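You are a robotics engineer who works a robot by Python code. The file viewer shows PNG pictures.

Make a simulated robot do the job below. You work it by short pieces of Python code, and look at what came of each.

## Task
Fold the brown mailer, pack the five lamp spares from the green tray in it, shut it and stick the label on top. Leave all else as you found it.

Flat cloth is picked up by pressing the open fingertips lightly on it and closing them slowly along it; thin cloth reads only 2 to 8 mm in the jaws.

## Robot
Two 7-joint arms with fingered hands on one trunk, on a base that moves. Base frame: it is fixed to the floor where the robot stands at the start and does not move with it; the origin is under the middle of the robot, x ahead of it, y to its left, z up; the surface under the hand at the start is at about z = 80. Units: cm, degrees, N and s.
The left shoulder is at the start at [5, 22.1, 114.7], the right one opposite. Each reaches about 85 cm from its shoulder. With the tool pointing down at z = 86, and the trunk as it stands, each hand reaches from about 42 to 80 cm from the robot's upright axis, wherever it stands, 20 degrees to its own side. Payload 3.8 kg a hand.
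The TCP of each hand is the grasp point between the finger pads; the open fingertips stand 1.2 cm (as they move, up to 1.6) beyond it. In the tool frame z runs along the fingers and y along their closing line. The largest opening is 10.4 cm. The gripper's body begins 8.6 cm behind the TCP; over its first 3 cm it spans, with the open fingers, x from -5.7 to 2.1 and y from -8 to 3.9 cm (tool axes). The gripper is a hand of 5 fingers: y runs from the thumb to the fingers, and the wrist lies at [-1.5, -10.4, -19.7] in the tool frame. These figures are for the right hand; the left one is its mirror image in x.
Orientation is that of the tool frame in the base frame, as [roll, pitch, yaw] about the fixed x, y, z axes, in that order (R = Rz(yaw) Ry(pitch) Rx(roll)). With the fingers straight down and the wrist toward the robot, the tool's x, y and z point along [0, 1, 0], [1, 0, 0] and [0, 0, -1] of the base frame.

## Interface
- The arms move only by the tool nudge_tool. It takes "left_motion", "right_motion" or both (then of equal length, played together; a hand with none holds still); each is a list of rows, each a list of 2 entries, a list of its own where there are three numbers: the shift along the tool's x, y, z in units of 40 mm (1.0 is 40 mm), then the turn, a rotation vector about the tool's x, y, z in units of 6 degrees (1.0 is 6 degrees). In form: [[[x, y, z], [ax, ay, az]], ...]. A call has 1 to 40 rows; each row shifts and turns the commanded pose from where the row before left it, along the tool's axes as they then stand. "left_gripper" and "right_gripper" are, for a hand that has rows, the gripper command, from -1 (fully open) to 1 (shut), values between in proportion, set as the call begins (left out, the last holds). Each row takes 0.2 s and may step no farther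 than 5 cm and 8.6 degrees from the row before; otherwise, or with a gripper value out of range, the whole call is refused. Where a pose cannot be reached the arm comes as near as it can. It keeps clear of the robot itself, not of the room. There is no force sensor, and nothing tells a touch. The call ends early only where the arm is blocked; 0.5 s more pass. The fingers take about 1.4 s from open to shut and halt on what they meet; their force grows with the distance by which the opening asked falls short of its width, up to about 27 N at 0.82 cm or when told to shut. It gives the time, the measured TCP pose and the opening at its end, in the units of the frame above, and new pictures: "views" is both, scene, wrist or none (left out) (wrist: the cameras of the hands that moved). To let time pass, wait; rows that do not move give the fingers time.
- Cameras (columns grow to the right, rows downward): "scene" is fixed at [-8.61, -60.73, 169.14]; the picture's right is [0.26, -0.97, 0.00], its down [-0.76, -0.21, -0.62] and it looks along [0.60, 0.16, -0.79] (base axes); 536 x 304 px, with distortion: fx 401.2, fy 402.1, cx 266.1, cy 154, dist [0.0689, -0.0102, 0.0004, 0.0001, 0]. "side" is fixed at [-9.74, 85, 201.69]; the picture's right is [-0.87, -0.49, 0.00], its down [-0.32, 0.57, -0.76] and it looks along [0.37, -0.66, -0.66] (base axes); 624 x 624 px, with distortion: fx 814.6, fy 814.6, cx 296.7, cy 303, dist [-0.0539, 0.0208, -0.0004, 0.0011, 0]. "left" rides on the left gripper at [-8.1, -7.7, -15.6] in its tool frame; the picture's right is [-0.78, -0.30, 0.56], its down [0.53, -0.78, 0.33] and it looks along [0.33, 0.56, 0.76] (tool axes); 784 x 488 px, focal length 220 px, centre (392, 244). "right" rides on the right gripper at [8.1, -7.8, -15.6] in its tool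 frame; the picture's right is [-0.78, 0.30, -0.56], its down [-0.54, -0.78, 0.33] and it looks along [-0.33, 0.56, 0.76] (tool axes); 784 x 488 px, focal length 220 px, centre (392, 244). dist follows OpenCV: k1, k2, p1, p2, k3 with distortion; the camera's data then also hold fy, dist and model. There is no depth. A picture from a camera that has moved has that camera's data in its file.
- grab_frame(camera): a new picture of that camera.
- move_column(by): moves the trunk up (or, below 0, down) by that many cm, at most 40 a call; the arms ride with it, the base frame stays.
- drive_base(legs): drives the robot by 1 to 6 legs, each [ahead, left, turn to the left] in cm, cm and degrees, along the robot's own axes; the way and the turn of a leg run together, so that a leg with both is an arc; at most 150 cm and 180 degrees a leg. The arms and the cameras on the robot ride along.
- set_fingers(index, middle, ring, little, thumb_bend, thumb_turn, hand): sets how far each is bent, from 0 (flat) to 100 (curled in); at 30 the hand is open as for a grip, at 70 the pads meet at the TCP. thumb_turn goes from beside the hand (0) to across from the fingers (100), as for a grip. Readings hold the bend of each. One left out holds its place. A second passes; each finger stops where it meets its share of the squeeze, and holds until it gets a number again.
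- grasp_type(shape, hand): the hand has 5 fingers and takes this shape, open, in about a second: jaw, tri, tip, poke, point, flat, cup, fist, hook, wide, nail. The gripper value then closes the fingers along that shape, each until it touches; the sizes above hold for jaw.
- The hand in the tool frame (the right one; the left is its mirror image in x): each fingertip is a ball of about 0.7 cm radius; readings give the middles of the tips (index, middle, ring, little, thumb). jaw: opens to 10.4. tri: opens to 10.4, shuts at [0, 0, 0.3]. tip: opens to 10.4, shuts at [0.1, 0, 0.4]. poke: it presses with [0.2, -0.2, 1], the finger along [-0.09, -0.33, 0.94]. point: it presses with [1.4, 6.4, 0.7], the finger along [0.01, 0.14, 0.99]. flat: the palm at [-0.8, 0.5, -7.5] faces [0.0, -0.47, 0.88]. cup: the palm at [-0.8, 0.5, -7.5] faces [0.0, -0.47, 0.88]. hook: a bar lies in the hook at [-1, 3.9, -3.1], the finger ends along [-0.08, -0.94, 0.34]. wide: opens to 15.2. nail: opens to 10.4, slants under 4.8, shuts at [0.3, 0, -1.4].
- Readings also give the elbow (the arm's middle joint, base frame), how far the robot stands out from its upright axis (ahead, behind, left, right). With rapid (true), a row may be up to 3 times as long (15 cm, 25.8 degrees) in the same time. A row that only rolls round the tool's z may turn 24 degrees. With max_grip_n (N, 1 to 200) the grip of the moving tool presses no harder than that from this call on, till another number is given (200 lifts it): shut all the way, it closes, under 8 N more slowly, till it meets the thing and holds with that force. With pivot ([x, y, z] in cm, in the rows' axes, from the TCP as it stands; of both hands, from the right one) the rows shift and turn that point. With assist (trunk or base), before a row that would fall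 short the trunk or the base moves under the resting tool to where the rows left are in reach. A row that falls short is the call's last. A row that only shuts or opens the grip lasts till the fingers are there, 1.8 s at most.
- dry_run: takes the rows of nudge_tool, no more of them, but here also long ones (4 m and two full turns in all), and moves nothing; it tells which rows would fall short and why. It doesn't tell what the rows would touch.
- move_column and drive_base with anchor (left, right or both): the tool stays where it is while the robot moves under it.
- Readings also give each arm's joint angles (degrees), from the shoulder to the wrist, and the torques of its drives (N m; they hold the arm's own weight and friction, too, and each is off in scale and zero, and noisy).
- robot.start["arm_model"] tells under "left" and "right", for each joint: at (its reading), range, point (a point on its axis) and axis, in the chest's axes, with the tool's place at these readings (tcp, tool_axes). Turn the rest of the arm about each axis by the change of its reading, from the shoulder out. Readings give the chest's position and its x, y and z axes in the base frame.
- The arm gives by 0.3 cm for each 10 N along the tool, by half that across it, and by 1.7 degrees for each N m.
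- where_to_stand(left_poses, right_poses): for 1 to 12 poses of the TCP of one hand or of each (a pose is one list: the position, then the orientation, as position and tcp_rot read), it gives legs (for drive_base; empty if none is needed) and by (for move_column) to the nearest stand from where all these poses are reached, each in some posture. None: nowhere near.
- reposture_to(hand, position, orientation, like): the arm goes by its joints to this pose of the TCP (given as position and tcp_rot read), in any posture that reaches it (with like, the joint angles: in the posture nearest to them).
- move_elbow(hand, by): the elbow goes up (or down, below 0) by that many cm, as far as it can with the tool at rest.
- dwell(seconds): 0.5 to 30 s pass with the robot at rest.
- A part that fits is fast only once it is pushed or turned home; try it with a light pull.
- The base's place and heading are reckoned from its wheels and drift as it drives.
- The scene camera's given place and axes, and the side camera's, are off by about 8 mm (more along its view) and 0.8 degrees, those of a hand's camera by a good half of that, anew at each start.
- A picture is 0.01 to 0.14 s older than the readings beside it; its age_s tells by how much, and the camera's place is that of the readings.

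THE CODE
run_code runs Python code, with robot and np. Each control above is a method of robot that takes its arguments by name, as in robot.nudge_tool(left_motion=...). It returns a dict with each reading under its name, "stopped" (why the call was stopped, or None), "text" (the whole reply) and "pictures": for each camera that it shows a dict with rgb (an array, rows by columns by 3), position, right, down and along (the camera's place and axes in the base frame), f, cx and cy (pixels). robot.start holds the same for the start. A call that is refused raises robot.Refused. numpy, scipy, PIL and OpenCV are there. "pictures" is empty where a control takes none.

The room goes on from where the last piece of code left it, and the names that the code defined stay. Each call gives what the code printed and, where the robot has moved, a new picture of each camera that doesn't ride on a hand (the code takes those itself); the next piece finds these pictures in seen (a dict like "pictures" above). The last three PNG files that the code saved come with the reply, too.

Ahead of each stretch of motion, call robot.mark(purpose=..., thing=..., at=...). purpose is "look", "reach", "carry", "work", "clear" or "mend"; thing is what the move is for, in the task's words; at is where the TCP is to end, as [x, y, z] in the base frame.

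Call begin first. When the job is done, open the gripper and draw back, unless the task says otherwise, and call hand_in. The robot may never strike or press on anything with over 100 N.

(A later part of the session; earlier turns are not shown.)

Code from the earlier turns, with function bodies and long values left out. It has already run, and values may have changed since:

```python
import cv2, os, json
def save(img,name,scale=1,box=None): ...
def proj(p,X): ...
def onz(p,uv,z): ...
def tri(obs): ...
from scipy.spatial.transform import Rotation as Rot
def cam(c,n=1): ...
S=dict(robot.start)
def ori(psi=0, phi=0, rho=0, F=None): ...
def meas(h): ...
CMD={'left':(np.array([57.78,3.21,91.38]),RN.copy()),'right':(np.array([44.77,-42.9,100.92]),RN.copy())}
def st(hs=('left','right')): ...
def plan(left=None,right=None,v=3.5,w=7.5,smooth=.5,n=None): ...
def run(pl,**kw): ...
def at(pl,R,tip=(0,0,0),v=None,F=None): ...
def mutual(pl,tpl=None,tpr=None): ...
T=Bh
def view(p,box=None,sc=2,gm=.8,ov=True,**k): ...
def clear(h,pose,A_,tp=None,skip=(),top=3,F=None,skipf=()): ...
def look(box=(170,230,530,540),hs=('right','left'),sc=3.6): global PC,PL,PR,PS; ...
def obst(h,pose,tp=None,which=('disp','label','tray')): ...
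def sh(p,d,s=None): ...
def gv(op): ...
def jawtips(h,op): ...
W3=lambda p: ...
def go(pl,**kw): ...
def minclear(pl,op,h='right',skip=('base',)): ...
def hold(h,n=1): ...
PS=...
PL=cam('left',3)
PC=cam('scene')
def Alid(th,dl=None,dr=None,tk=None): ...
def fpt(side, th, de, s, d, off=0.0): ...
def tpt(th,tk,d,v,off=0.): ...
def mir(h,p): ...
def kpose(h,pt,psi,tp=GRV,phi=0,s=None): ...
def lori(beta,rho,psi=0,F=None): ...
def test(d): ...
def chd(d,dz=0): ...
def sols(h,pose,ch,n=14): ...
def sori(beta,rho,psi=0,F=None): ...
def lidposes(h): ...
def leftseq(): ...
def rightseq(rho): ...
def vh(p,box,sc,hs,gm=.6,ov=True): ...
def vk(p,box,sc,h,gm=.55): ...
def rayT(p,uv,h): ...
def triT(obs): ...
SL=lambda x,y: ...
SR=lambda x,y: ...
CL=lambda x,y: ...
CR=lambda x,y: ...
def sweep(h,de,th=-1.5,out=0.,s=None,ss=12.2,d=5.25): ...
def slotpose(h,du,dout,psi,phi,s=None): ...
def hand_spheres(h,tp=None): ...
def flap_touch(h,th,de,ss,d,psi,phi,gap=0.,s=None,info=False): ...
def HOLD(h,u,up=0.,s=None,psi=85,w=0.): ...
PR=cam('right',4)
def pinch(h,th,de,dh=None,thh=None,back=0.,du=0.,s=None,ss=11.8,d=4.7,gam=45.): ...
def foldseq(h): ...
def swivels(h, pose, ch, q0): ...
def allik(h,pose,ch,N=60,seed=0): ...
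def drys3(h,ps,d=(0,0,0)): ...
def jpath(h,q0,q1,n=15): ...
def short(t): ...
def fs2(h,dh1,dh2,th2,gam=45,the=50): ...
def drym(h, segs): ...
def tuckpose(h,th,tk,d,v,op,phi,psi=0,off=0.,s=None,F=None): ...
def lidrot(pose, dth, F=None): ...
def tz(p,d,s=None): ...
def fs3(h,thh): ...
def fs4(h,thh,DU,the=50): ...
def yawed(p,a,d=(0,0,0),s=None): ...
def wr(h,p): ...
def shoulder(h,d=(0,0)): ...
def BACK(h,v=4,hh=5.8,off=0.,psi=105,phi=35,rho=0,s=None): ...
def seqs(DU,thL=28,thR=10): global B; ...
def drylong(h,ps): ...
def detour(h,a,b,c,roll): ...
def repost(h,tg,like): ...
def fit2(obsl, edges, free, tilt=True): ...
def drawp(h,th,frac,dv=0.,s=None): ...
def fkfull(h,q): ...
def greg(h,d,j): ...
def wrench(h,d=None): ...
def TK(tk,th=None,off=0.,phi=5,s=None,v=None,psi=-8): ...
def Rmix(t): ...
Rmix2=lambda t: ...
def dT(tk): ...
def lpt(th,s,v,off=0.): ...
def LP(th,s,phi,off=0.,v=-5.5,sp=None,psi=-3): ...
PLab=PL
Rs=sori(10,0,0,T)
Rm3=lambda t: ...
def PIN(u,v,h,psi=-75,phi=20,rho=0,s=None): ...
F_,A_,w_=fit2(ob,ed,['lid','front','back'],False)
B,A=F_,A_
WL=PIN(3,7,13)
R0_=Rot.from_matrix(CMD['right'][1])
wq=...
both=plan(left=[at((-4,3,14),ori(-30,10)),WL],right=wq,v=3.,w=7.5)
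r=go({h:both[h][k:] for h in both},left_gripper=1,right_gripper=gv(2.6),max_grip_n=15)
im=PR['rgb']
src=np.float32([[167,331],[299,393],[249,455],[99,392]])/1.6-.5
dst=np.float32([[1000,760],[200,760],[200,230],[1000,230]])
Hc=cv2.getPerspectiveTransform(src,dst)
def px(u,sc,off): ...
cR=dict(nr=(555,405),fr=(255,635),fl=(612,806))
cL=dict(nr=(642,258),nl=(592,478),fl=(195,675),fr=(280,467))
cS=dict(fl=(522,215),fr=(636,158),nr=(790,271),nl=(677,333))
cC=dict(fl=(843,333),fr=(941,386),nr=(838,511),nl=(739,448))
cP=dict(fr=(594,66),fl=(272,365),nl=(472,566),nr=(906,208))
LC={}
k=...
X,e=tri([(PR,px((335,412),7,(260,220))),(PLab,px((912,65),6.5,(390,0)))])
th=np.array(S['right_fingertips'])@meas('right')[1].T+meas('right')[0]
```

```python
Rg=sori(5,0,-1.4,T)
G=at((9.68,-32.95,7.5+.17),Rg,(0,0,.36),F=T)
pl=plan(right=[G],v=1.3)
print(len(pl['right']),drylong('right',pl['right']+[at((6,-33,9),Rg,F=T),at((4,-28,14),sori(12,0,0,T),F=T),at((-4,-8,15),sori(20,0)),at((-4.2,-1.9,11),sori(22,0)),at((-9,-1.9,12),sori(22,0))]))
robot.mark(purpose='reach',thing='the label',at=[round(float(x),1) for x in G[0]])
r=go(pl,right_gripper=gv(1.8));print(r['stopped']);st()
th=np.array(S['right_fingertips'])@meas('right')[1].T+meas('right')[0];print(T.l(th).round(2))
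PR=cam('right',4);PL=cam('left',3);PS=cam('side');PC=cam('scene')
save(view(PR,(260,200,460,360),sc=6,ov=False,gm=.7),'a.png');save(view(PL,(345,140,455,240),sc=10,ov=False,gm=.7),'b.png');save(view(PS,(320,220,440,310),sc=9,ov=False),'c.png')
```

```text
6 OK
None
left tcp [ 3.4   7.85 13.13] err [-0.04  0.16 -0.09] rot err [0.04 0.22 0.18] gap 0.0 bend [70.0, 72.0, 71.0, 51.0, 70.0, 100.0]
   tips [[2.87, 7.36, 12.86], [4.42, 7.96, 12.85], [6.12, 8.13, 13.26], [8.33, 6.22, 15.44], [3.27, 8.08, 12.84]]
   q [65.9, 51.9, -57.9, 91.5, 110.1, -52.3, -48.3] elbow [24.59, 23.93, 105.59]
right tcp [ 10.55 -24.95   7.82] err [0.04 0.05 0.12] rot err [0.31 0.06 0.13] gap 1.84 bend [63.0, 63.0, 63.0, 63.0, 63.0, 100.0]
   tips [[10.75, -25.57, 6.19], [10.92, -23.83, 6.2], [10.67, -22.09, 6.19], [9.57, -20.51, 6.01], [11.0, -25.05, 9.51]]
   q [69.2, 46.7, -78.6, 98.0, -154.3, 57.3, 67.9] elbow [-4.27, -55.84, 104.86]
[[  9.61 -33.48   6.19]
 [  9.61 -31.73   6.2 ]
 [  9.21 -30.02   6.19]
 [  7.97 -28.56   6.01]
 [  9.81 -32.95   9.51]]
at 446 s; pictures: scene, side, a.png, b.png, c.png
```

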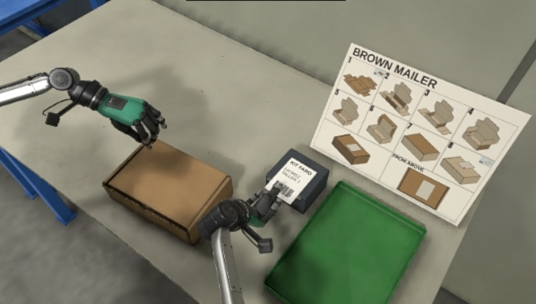

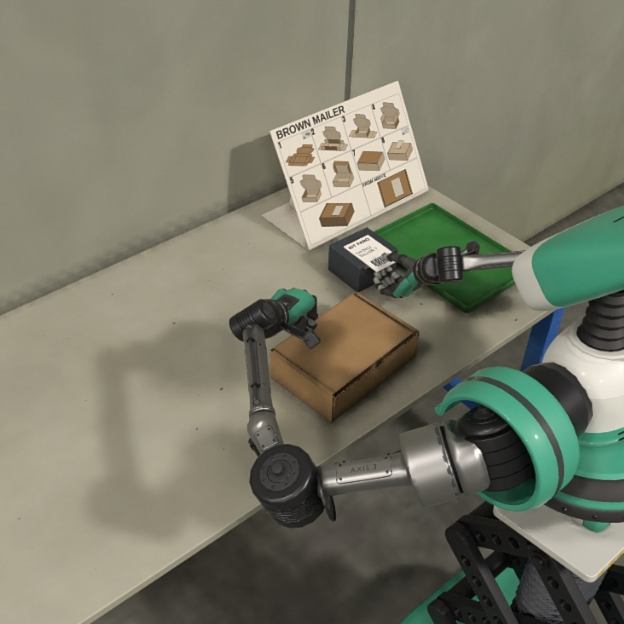

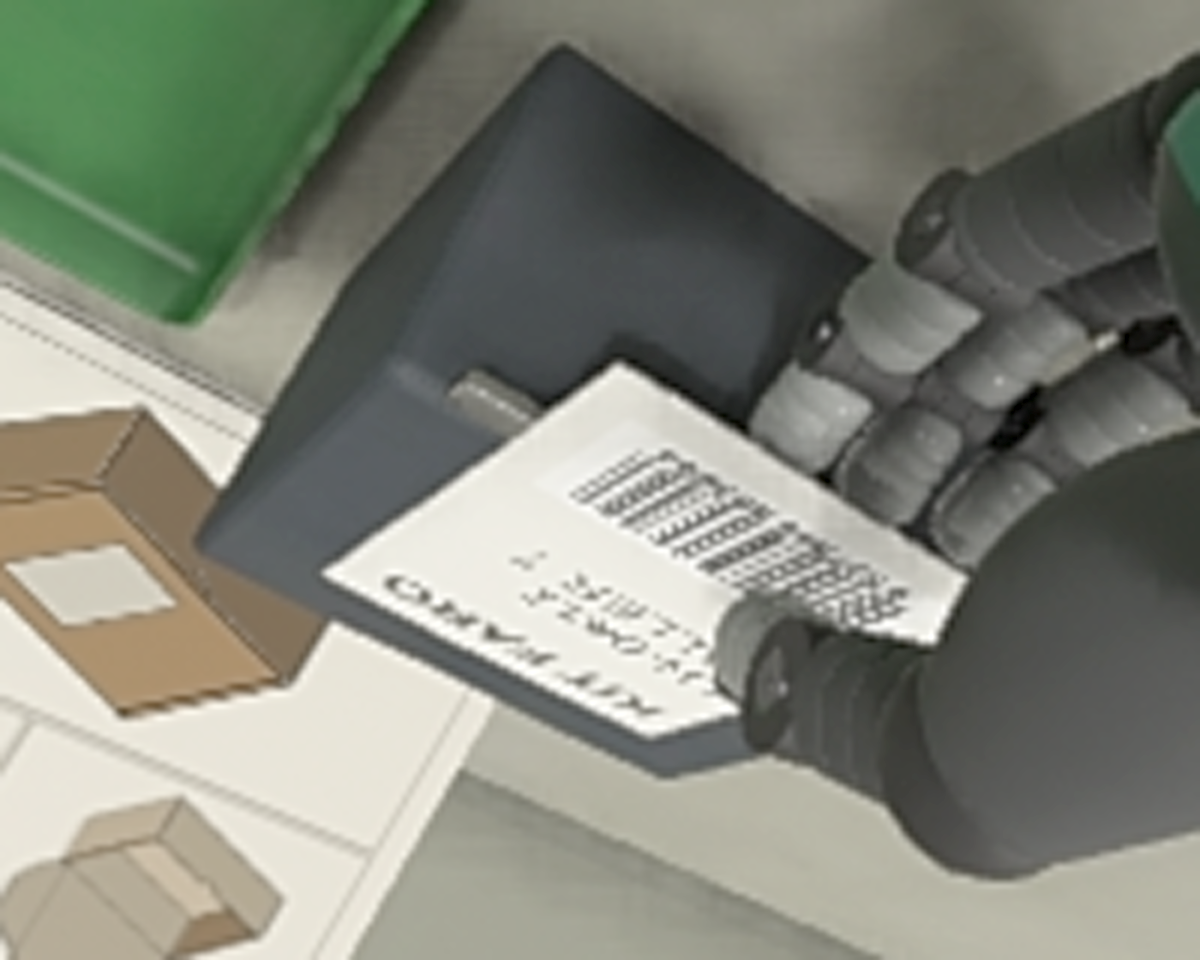

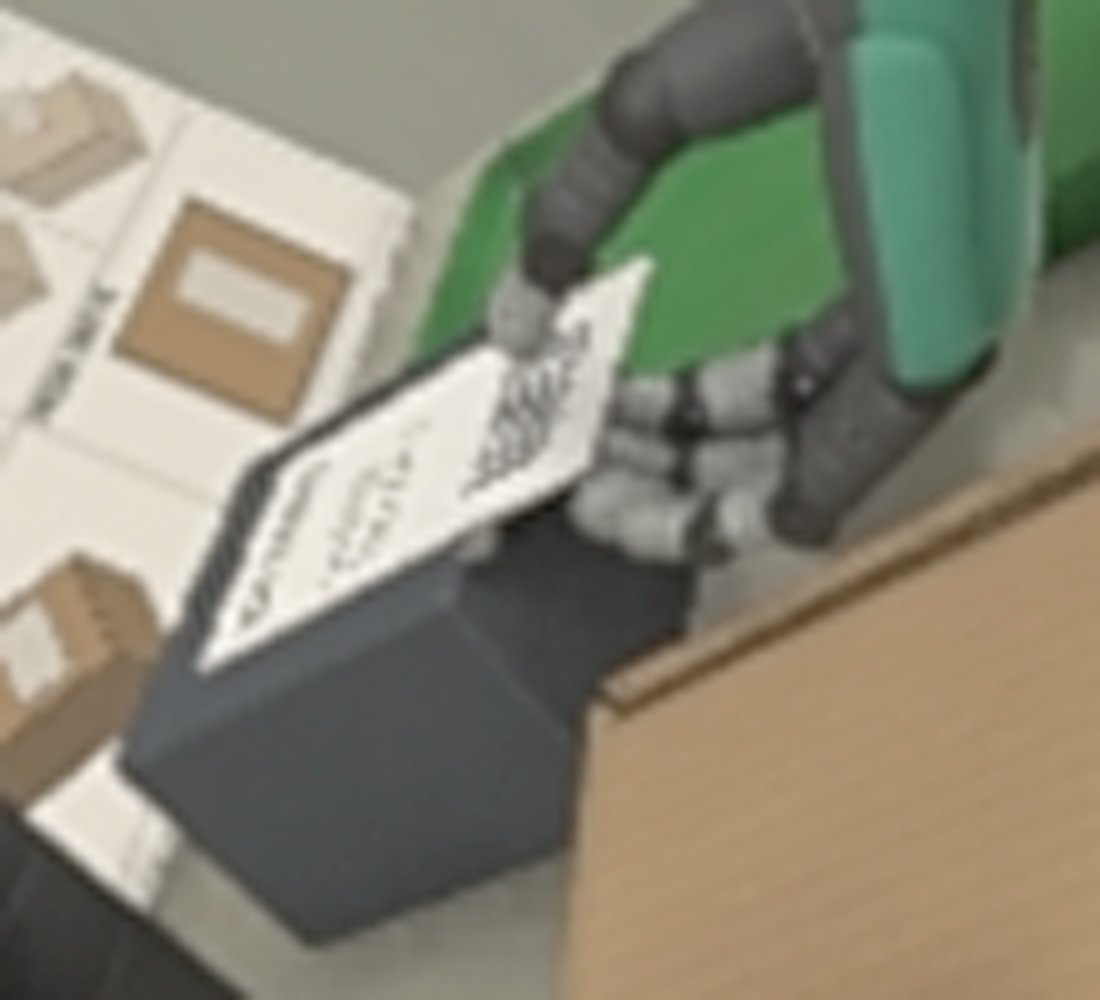

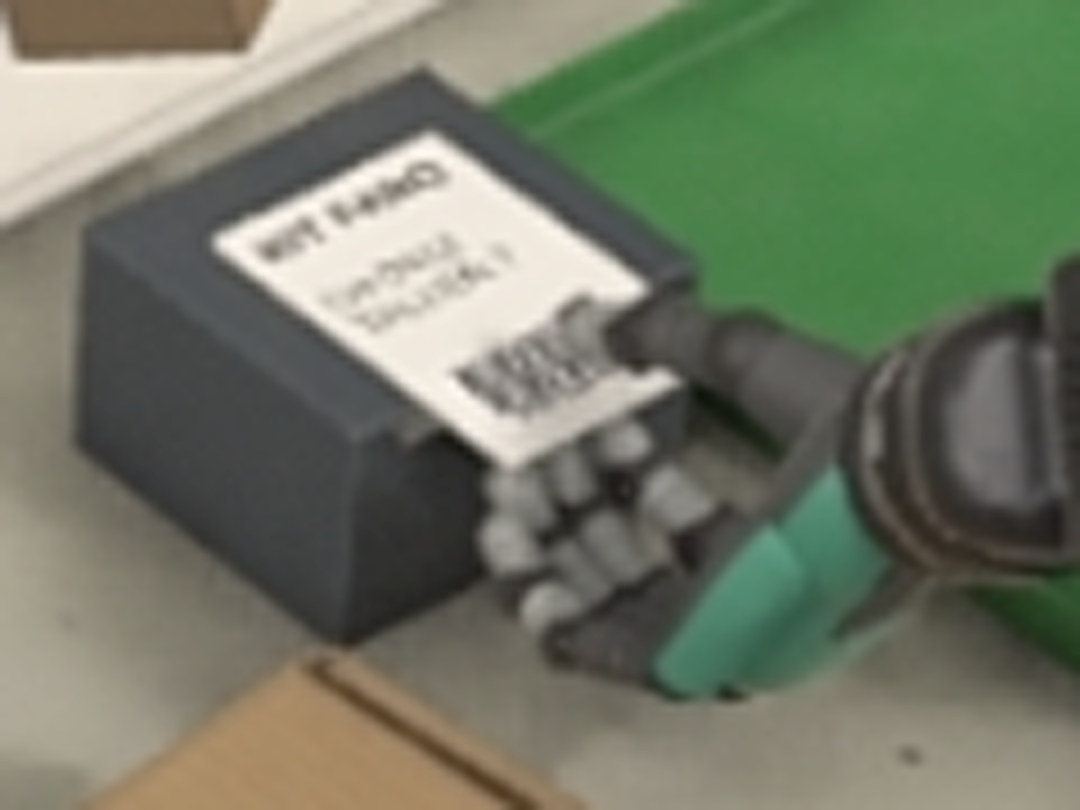

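```python
X,e=tri([(PR,px((618,362),6,(260,200))),(PL,px((652,260),10,(345,140)))]);print('nr',T.l(X).round(2),e)
print('near edge on 7.5',T.l(onz(PR,[px((618,362),6,(260,200)),px((965,578),6,(260,200))],87.5)).round(2))
print('thumb in left cam',((proj(PL,th[4])-[345,140]+.5)*10).round(0),'seen (522,318)')
d=T.l(X)[2]-7.85;print('dh',d)
dh=float(np.clip(d,-.4,-.15))
robot.mark(purpose='reach',thing='the label',at=[round(float(x),1) for x in CMD['right'][0]+[0,0,dh]])
r=run({'right':[(CMD['right'][0]+T.R@[.08,0,dh],CMD['right'][1])]})
r=run({'right':[CMD['right']]},right_gripper=1,max_grip_n=12);st()
th=np.array(S['right_fingertips'])@meas('right')[1].T+meas('right')[0];print(T.l(th).round(2))
PR=cam('right',4);PL=cam('left',3);PS=cam('side');PC=cam('scene')
save(view(PR,(260,200,460,360),sc=6,ov=False,gm=.7),'a.png');save(view(PL,(345,140,455,240),sc=10,ov=False,gm=.7),'b.png');save(view(PS,(320,220,440,310),sc=9,ov=False),'c.png')
```

```text
nr [  8.06 -36.67   7.65] [0.025407667003989005, 0.0254076670039875]
near edge on 7.5 [[  8.35 -36.59   7.5 ]
 [  8.64 -30.33   7.5 ]]
thumb in left cam [509. 328.] seen (522,318)
dh -0.1968391426394538
left tcp [ 3.4   7.84 13.13] err [-0.03  0.15 -0.09] rot err [0.04 0.22 0.18] gap 0.0 bend [70.0, 72.0, 71.0, 56.0, 70.0, 100.0]
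   tips [[2.87, 7.35, 12.86], [4.42, 7.95, 12.85], [6.13, 8.12, 13.26], [8.14, 6.93, 15.18], [3.28, 8.07, 12.84]]
   q [65.9, 51.9, -57.9, 91.5, 110.1, -52.3, -48.3] elbow [24.39, 24.25, 105.75]
right tcp [ 10.7  -24.95   7.47] err [ 0.1   0.06 -0.03] rot err [ 0.3  -0.03  0.13] gap 0.0 bend [70.0, 70.0, 71.0, 72.0, 70.0, 100.0]
   tips [[11.0, -25.51, 7.05], [11.2, -23.86, 6.91], [11.03, -22.19, 7.49], [10.0, -20.59, 7.3], [11.1, -24.99, 8.09]]
   q [69.1, 46.5, -78.6, 97.5, -154.4, 57.0, 67.8] elbow [-4.35, -55.64, 104.48]
[[  9.85 -33.4    7.05]
 [  9.9  -31.74   6.91]
 [  9.58 -30.1    7.49]
 [  8.4  -28.59   7.3 ]
 [  9.9  -32.88   8.09]]
at 448 s; pictures: scene, side, a.png, b.png, c.png
```

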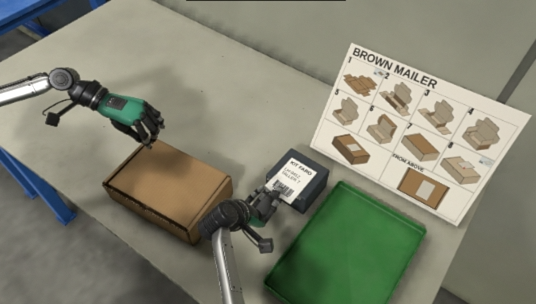

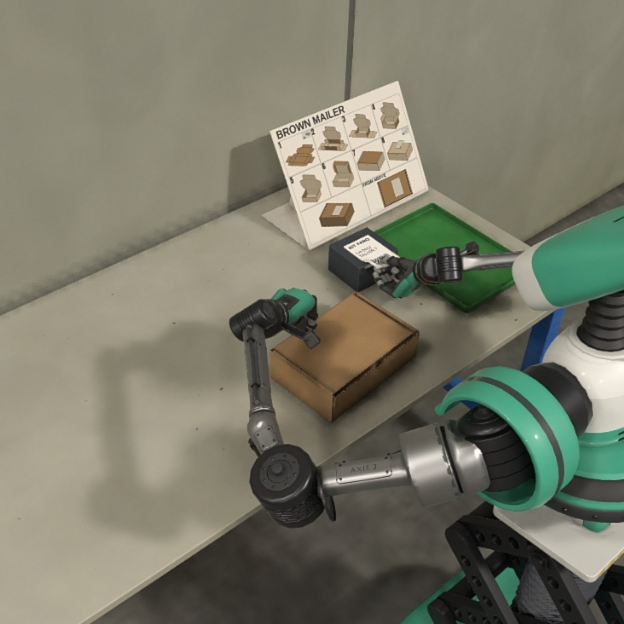

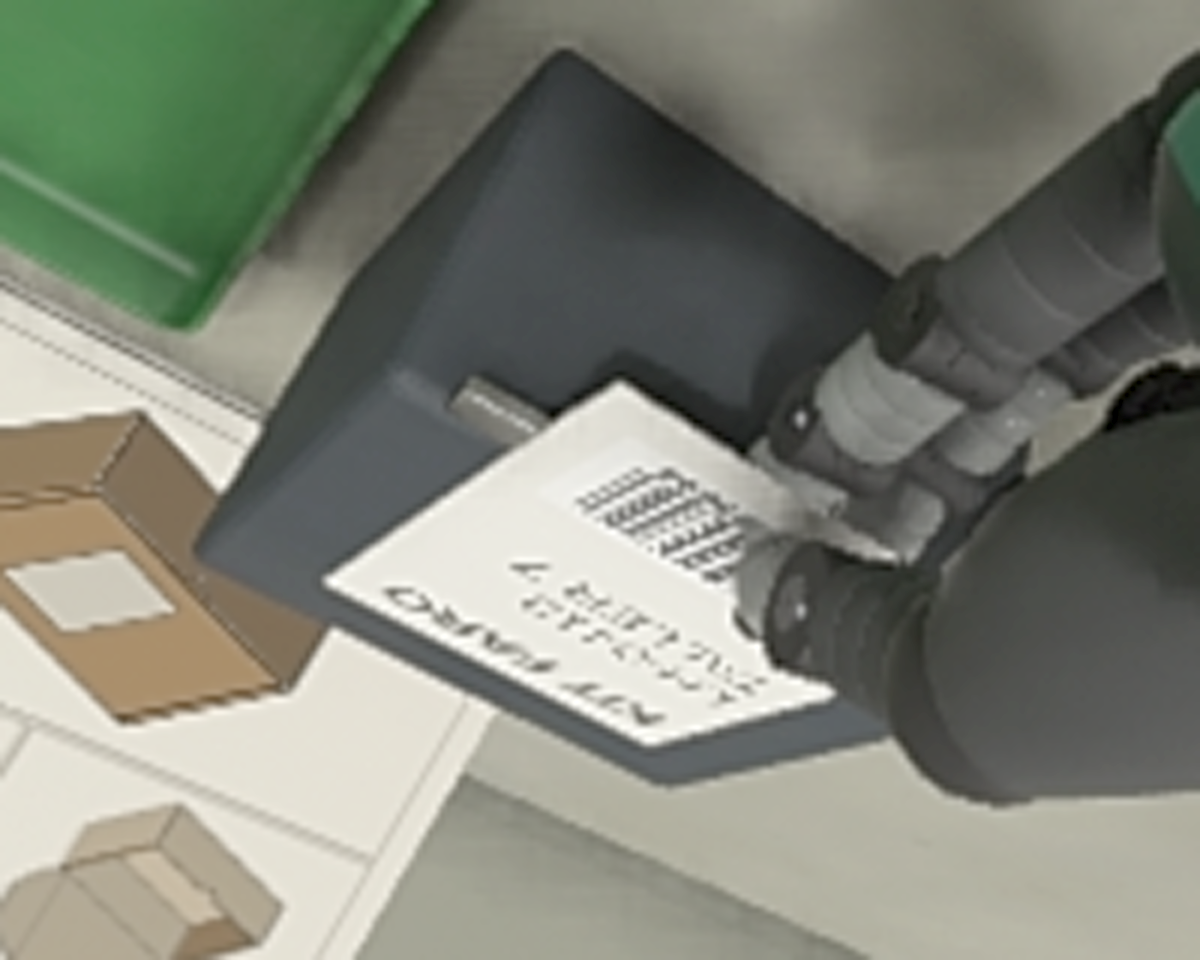

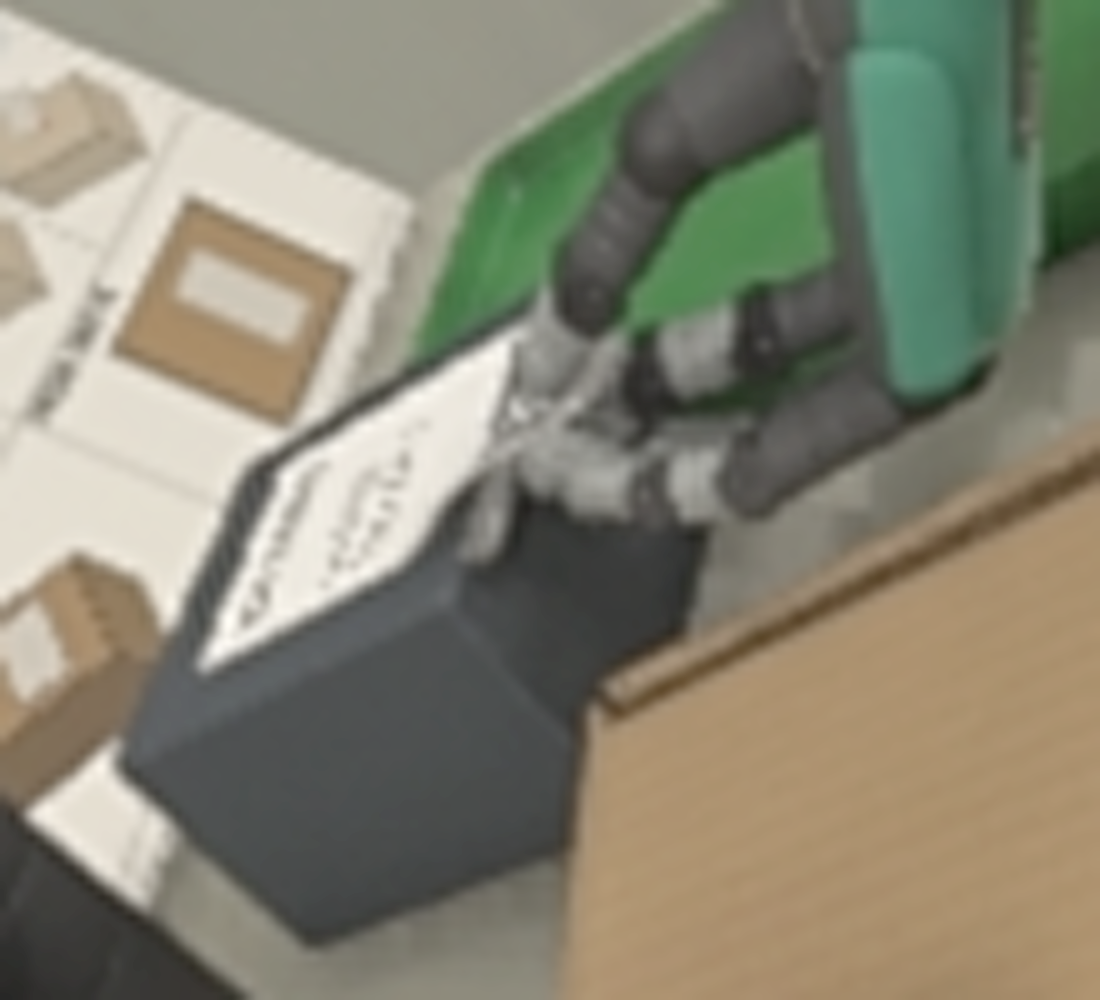

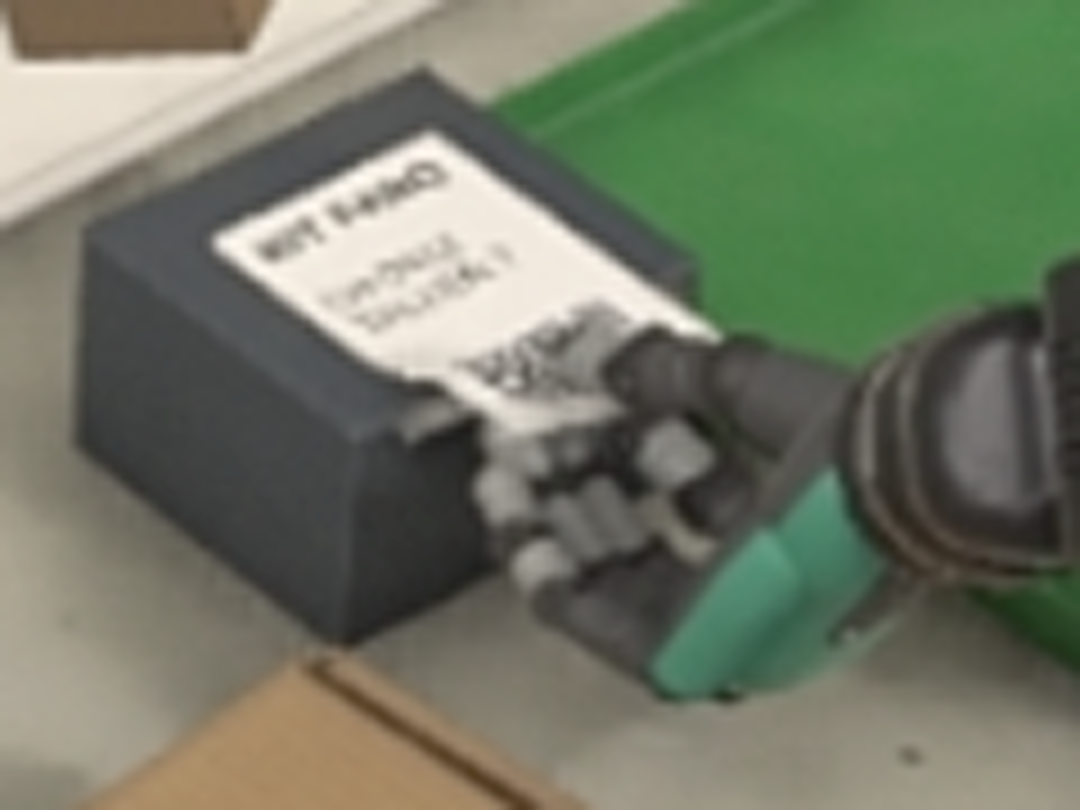

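```python
p0_=T.l(CMD['right'][0]+CMD['right'][1]@[0,0,.36])
def LG(du,dh,beta,dv=0,s=None): return at(p0_+[du,dv,dh],sori(beta,0,-1.4,T),(0,0,.36),s,T)
pl=plan(right=[LG(-.05,1.1,7),LG(.8,3.4,14)],v=.5,smooth=.3)
robot.mark(purpose='carry',thing='the label',at=[round(float(x),1) for x in pl['right'][-1][0]])
r=go(pl);print(r['stopped'],len(pl['right']));st()
def lablook():
    global PR,PL,PS,PC
    PR=cam('right',4);PL=cam('left',3);PS=cam('side');PC=cam('scene')
    save(view(PR,(240,190,460,380),sc=5.4,ov=False,gm=.7),'a.png');save(view(PL,(325,110,455,240),sc=8.5,ov=False,gm=.7),'b.png');save(view(PS,(320,200,440,310),sc=9,ov=False),'c.png')
lablook()
```

```text
None 9
left tcp [ 3.4   7.84 13.13] err [-0.03  0.15 -0.09] rot err [0.04 0.22 0.18] gap 0.0 bend [70.0, 71.0, 71.0, 61.0, 70.0, 100.0]
   tips [[2.87, 7.35, 12.86], [4.42, 7.95, 12.85], [6.13, 8.12, 13.26], [7.92, 7.49, 15.0], [3.28, 8.07, 12.84]]
   q [65.9, 51.9, -57.9, 91.5, 110.1, -52.3, -48.3] elbow [24.39, 24.25, 105.75]
right tcp [ 11.31 -25.11  11.06] err [-0.09 -0.03  0.1 ] rot err [0.01 0.1  0.13] gap 0.0 bend [70.0, 71.0, 72.0, 72.0, 70.0, 100.0]
   tips [[11.55, -25.66, 10.59], [11.78, -24.08, 10.63], [11.76, -22.35, 11.11], [10.71, -20.69, 11.29], [11.7, -25.1, 11.55]]
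   q [75.7, 44.5, -75.8, 94.4, -137.4, 65.4, 56.6] elbow [-2.35, -55.66, 106.9]
at 450 s; pictures: scene, side, a.png, b.png, c.png
```

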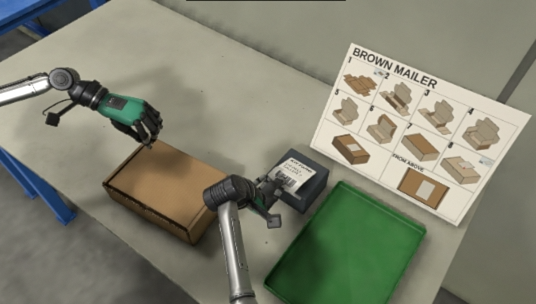

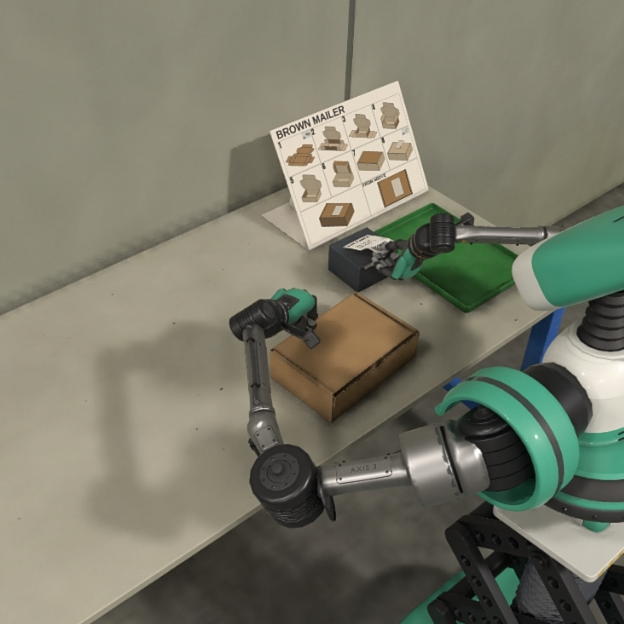

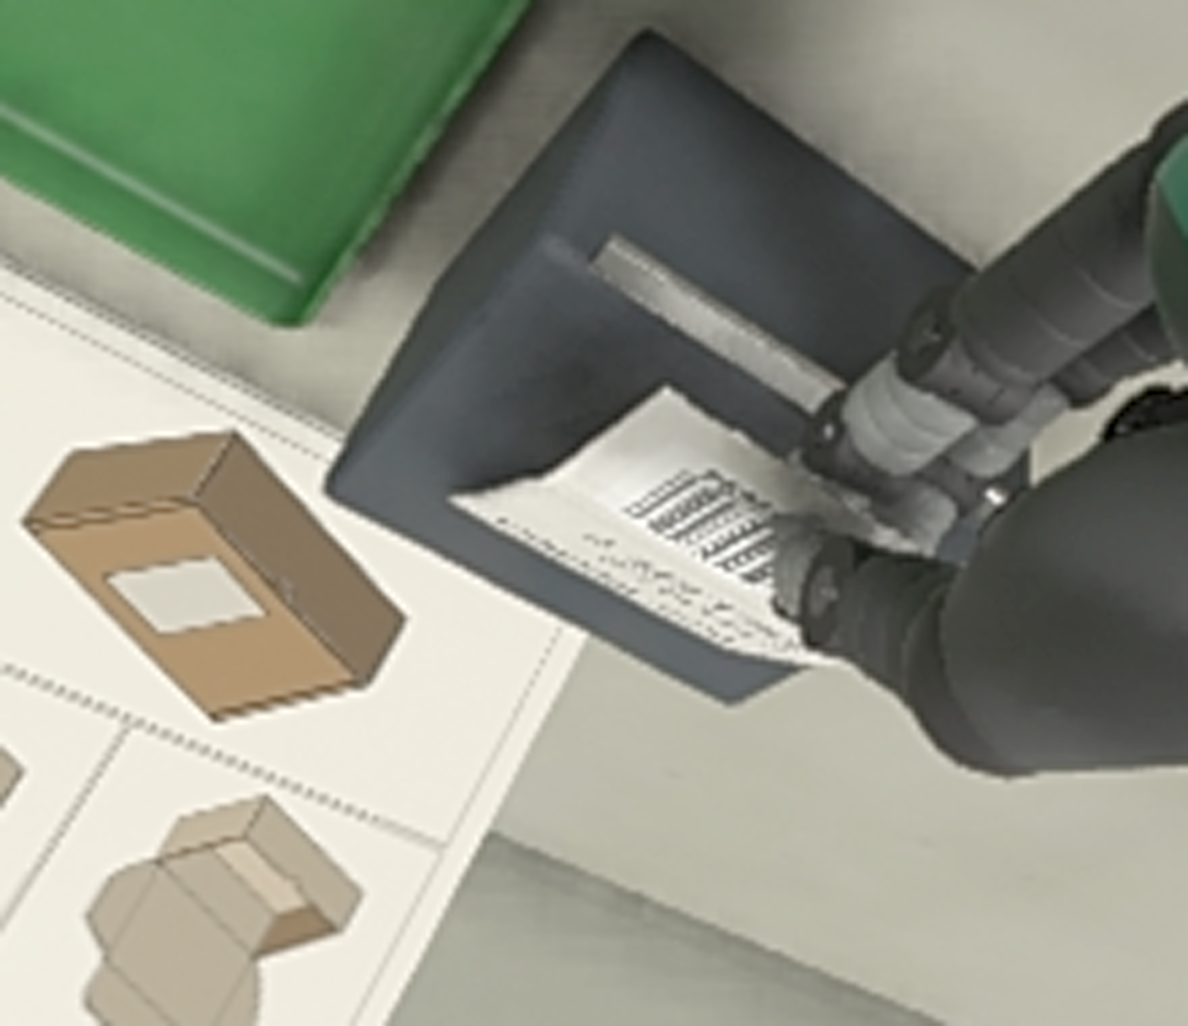

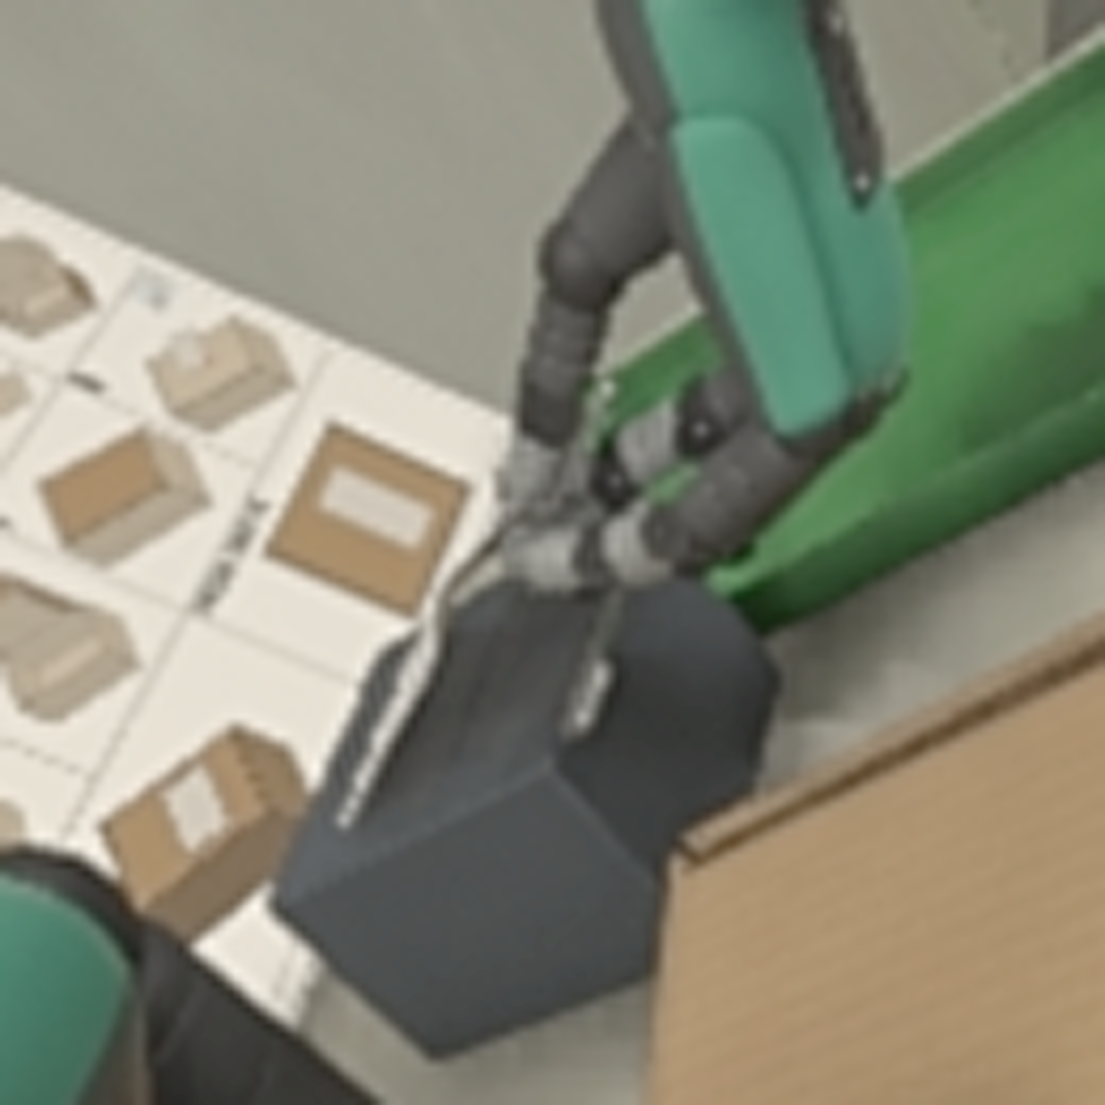

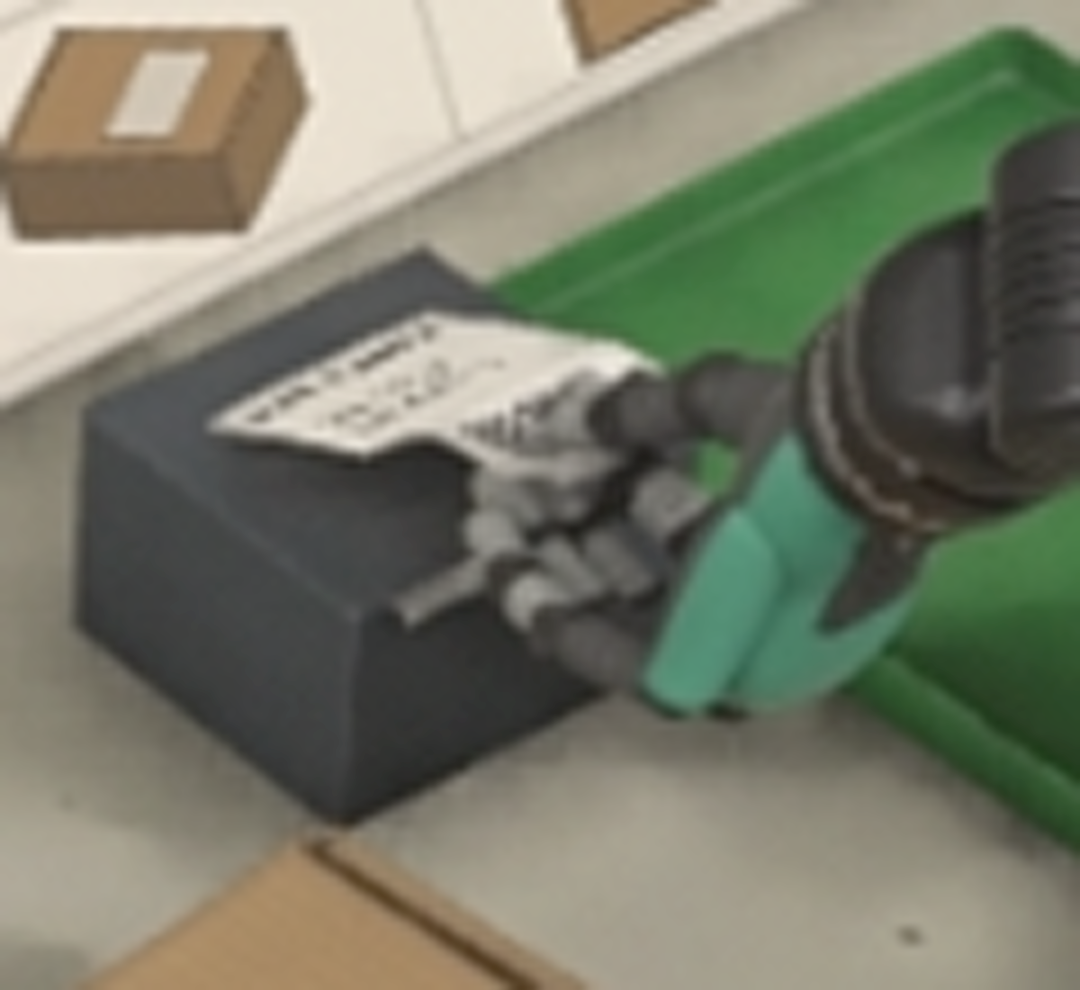

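```python
pl=plan(right=[LG(1.6,5.8,16),LG(1.6,8.3,16,s=.9)],v=.7,smooth=.3)
robot.mark(purpose='carry',thing='the label',at=[round(float(x),1) for x in pl['right'][-1][0]])
r=go(pl);print(r['stopped'],len(pl['right']));st()
PR=cam('right',4);PL=cam('left',3);PS=cam('side');PC=cam('scene')
save(view(PR,(240,190,460,380),sc=5.4,ov=False,gm=.7),'a.png');save(view(PL,(305,90,455,240),sc=7.5,ov=False,gm=.7),'b.png');save(np.vstack([view(PS,(320,190,440,290),sc=7.5,ov=False),view(PC,(235,120,355,220),sc=7.5,ov=False)]),'c.png')
```

```text
None 8
left tcp [ 3.4   7.83 13.12] err [-0.03  0.14 -0.1 ] rot err [0.04 0.22 0.18] gap 0.0 bend [70.0, 71.0, 71.0, 65.0, 70.0, 100.0]
   tips [[2.85, 7.05, 12.87], [4.42, 7.94, 12.84], [6.13, 8.11, 13.25], [7.87, 7.93, 14.86], [3.28, 8.06, 12.83]]
   q [65.9, 51.9, -57.9, 91.4, 110.1, -52.3, -48.3] elbow [24.16, 23.94, 105.4]
right tcp [ 12.16 -25.1   15.81] err [-0.04  0.06 -0.06] rot err [ 0.16 -0.32  0.23] gap 0.0 bend [70.0, 71.0, 72.0, 72.0, 70.0, 100.0]
   tips [[12.38, -25.64, 15.33], [12.61, -24.06, 15.38], [12.61, -22.34, 15.86], [11.56, -20.68, 16.09], [12.56, -25.09, 16.29]]
   q [81.3, 43.6, -74.2, 93.0, -130.5, 70.4, 52.5] elbow [-1.27, -55.86, 109.32]
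at 452 s; pictures: scene, side, a.png, b.png, c.png
```

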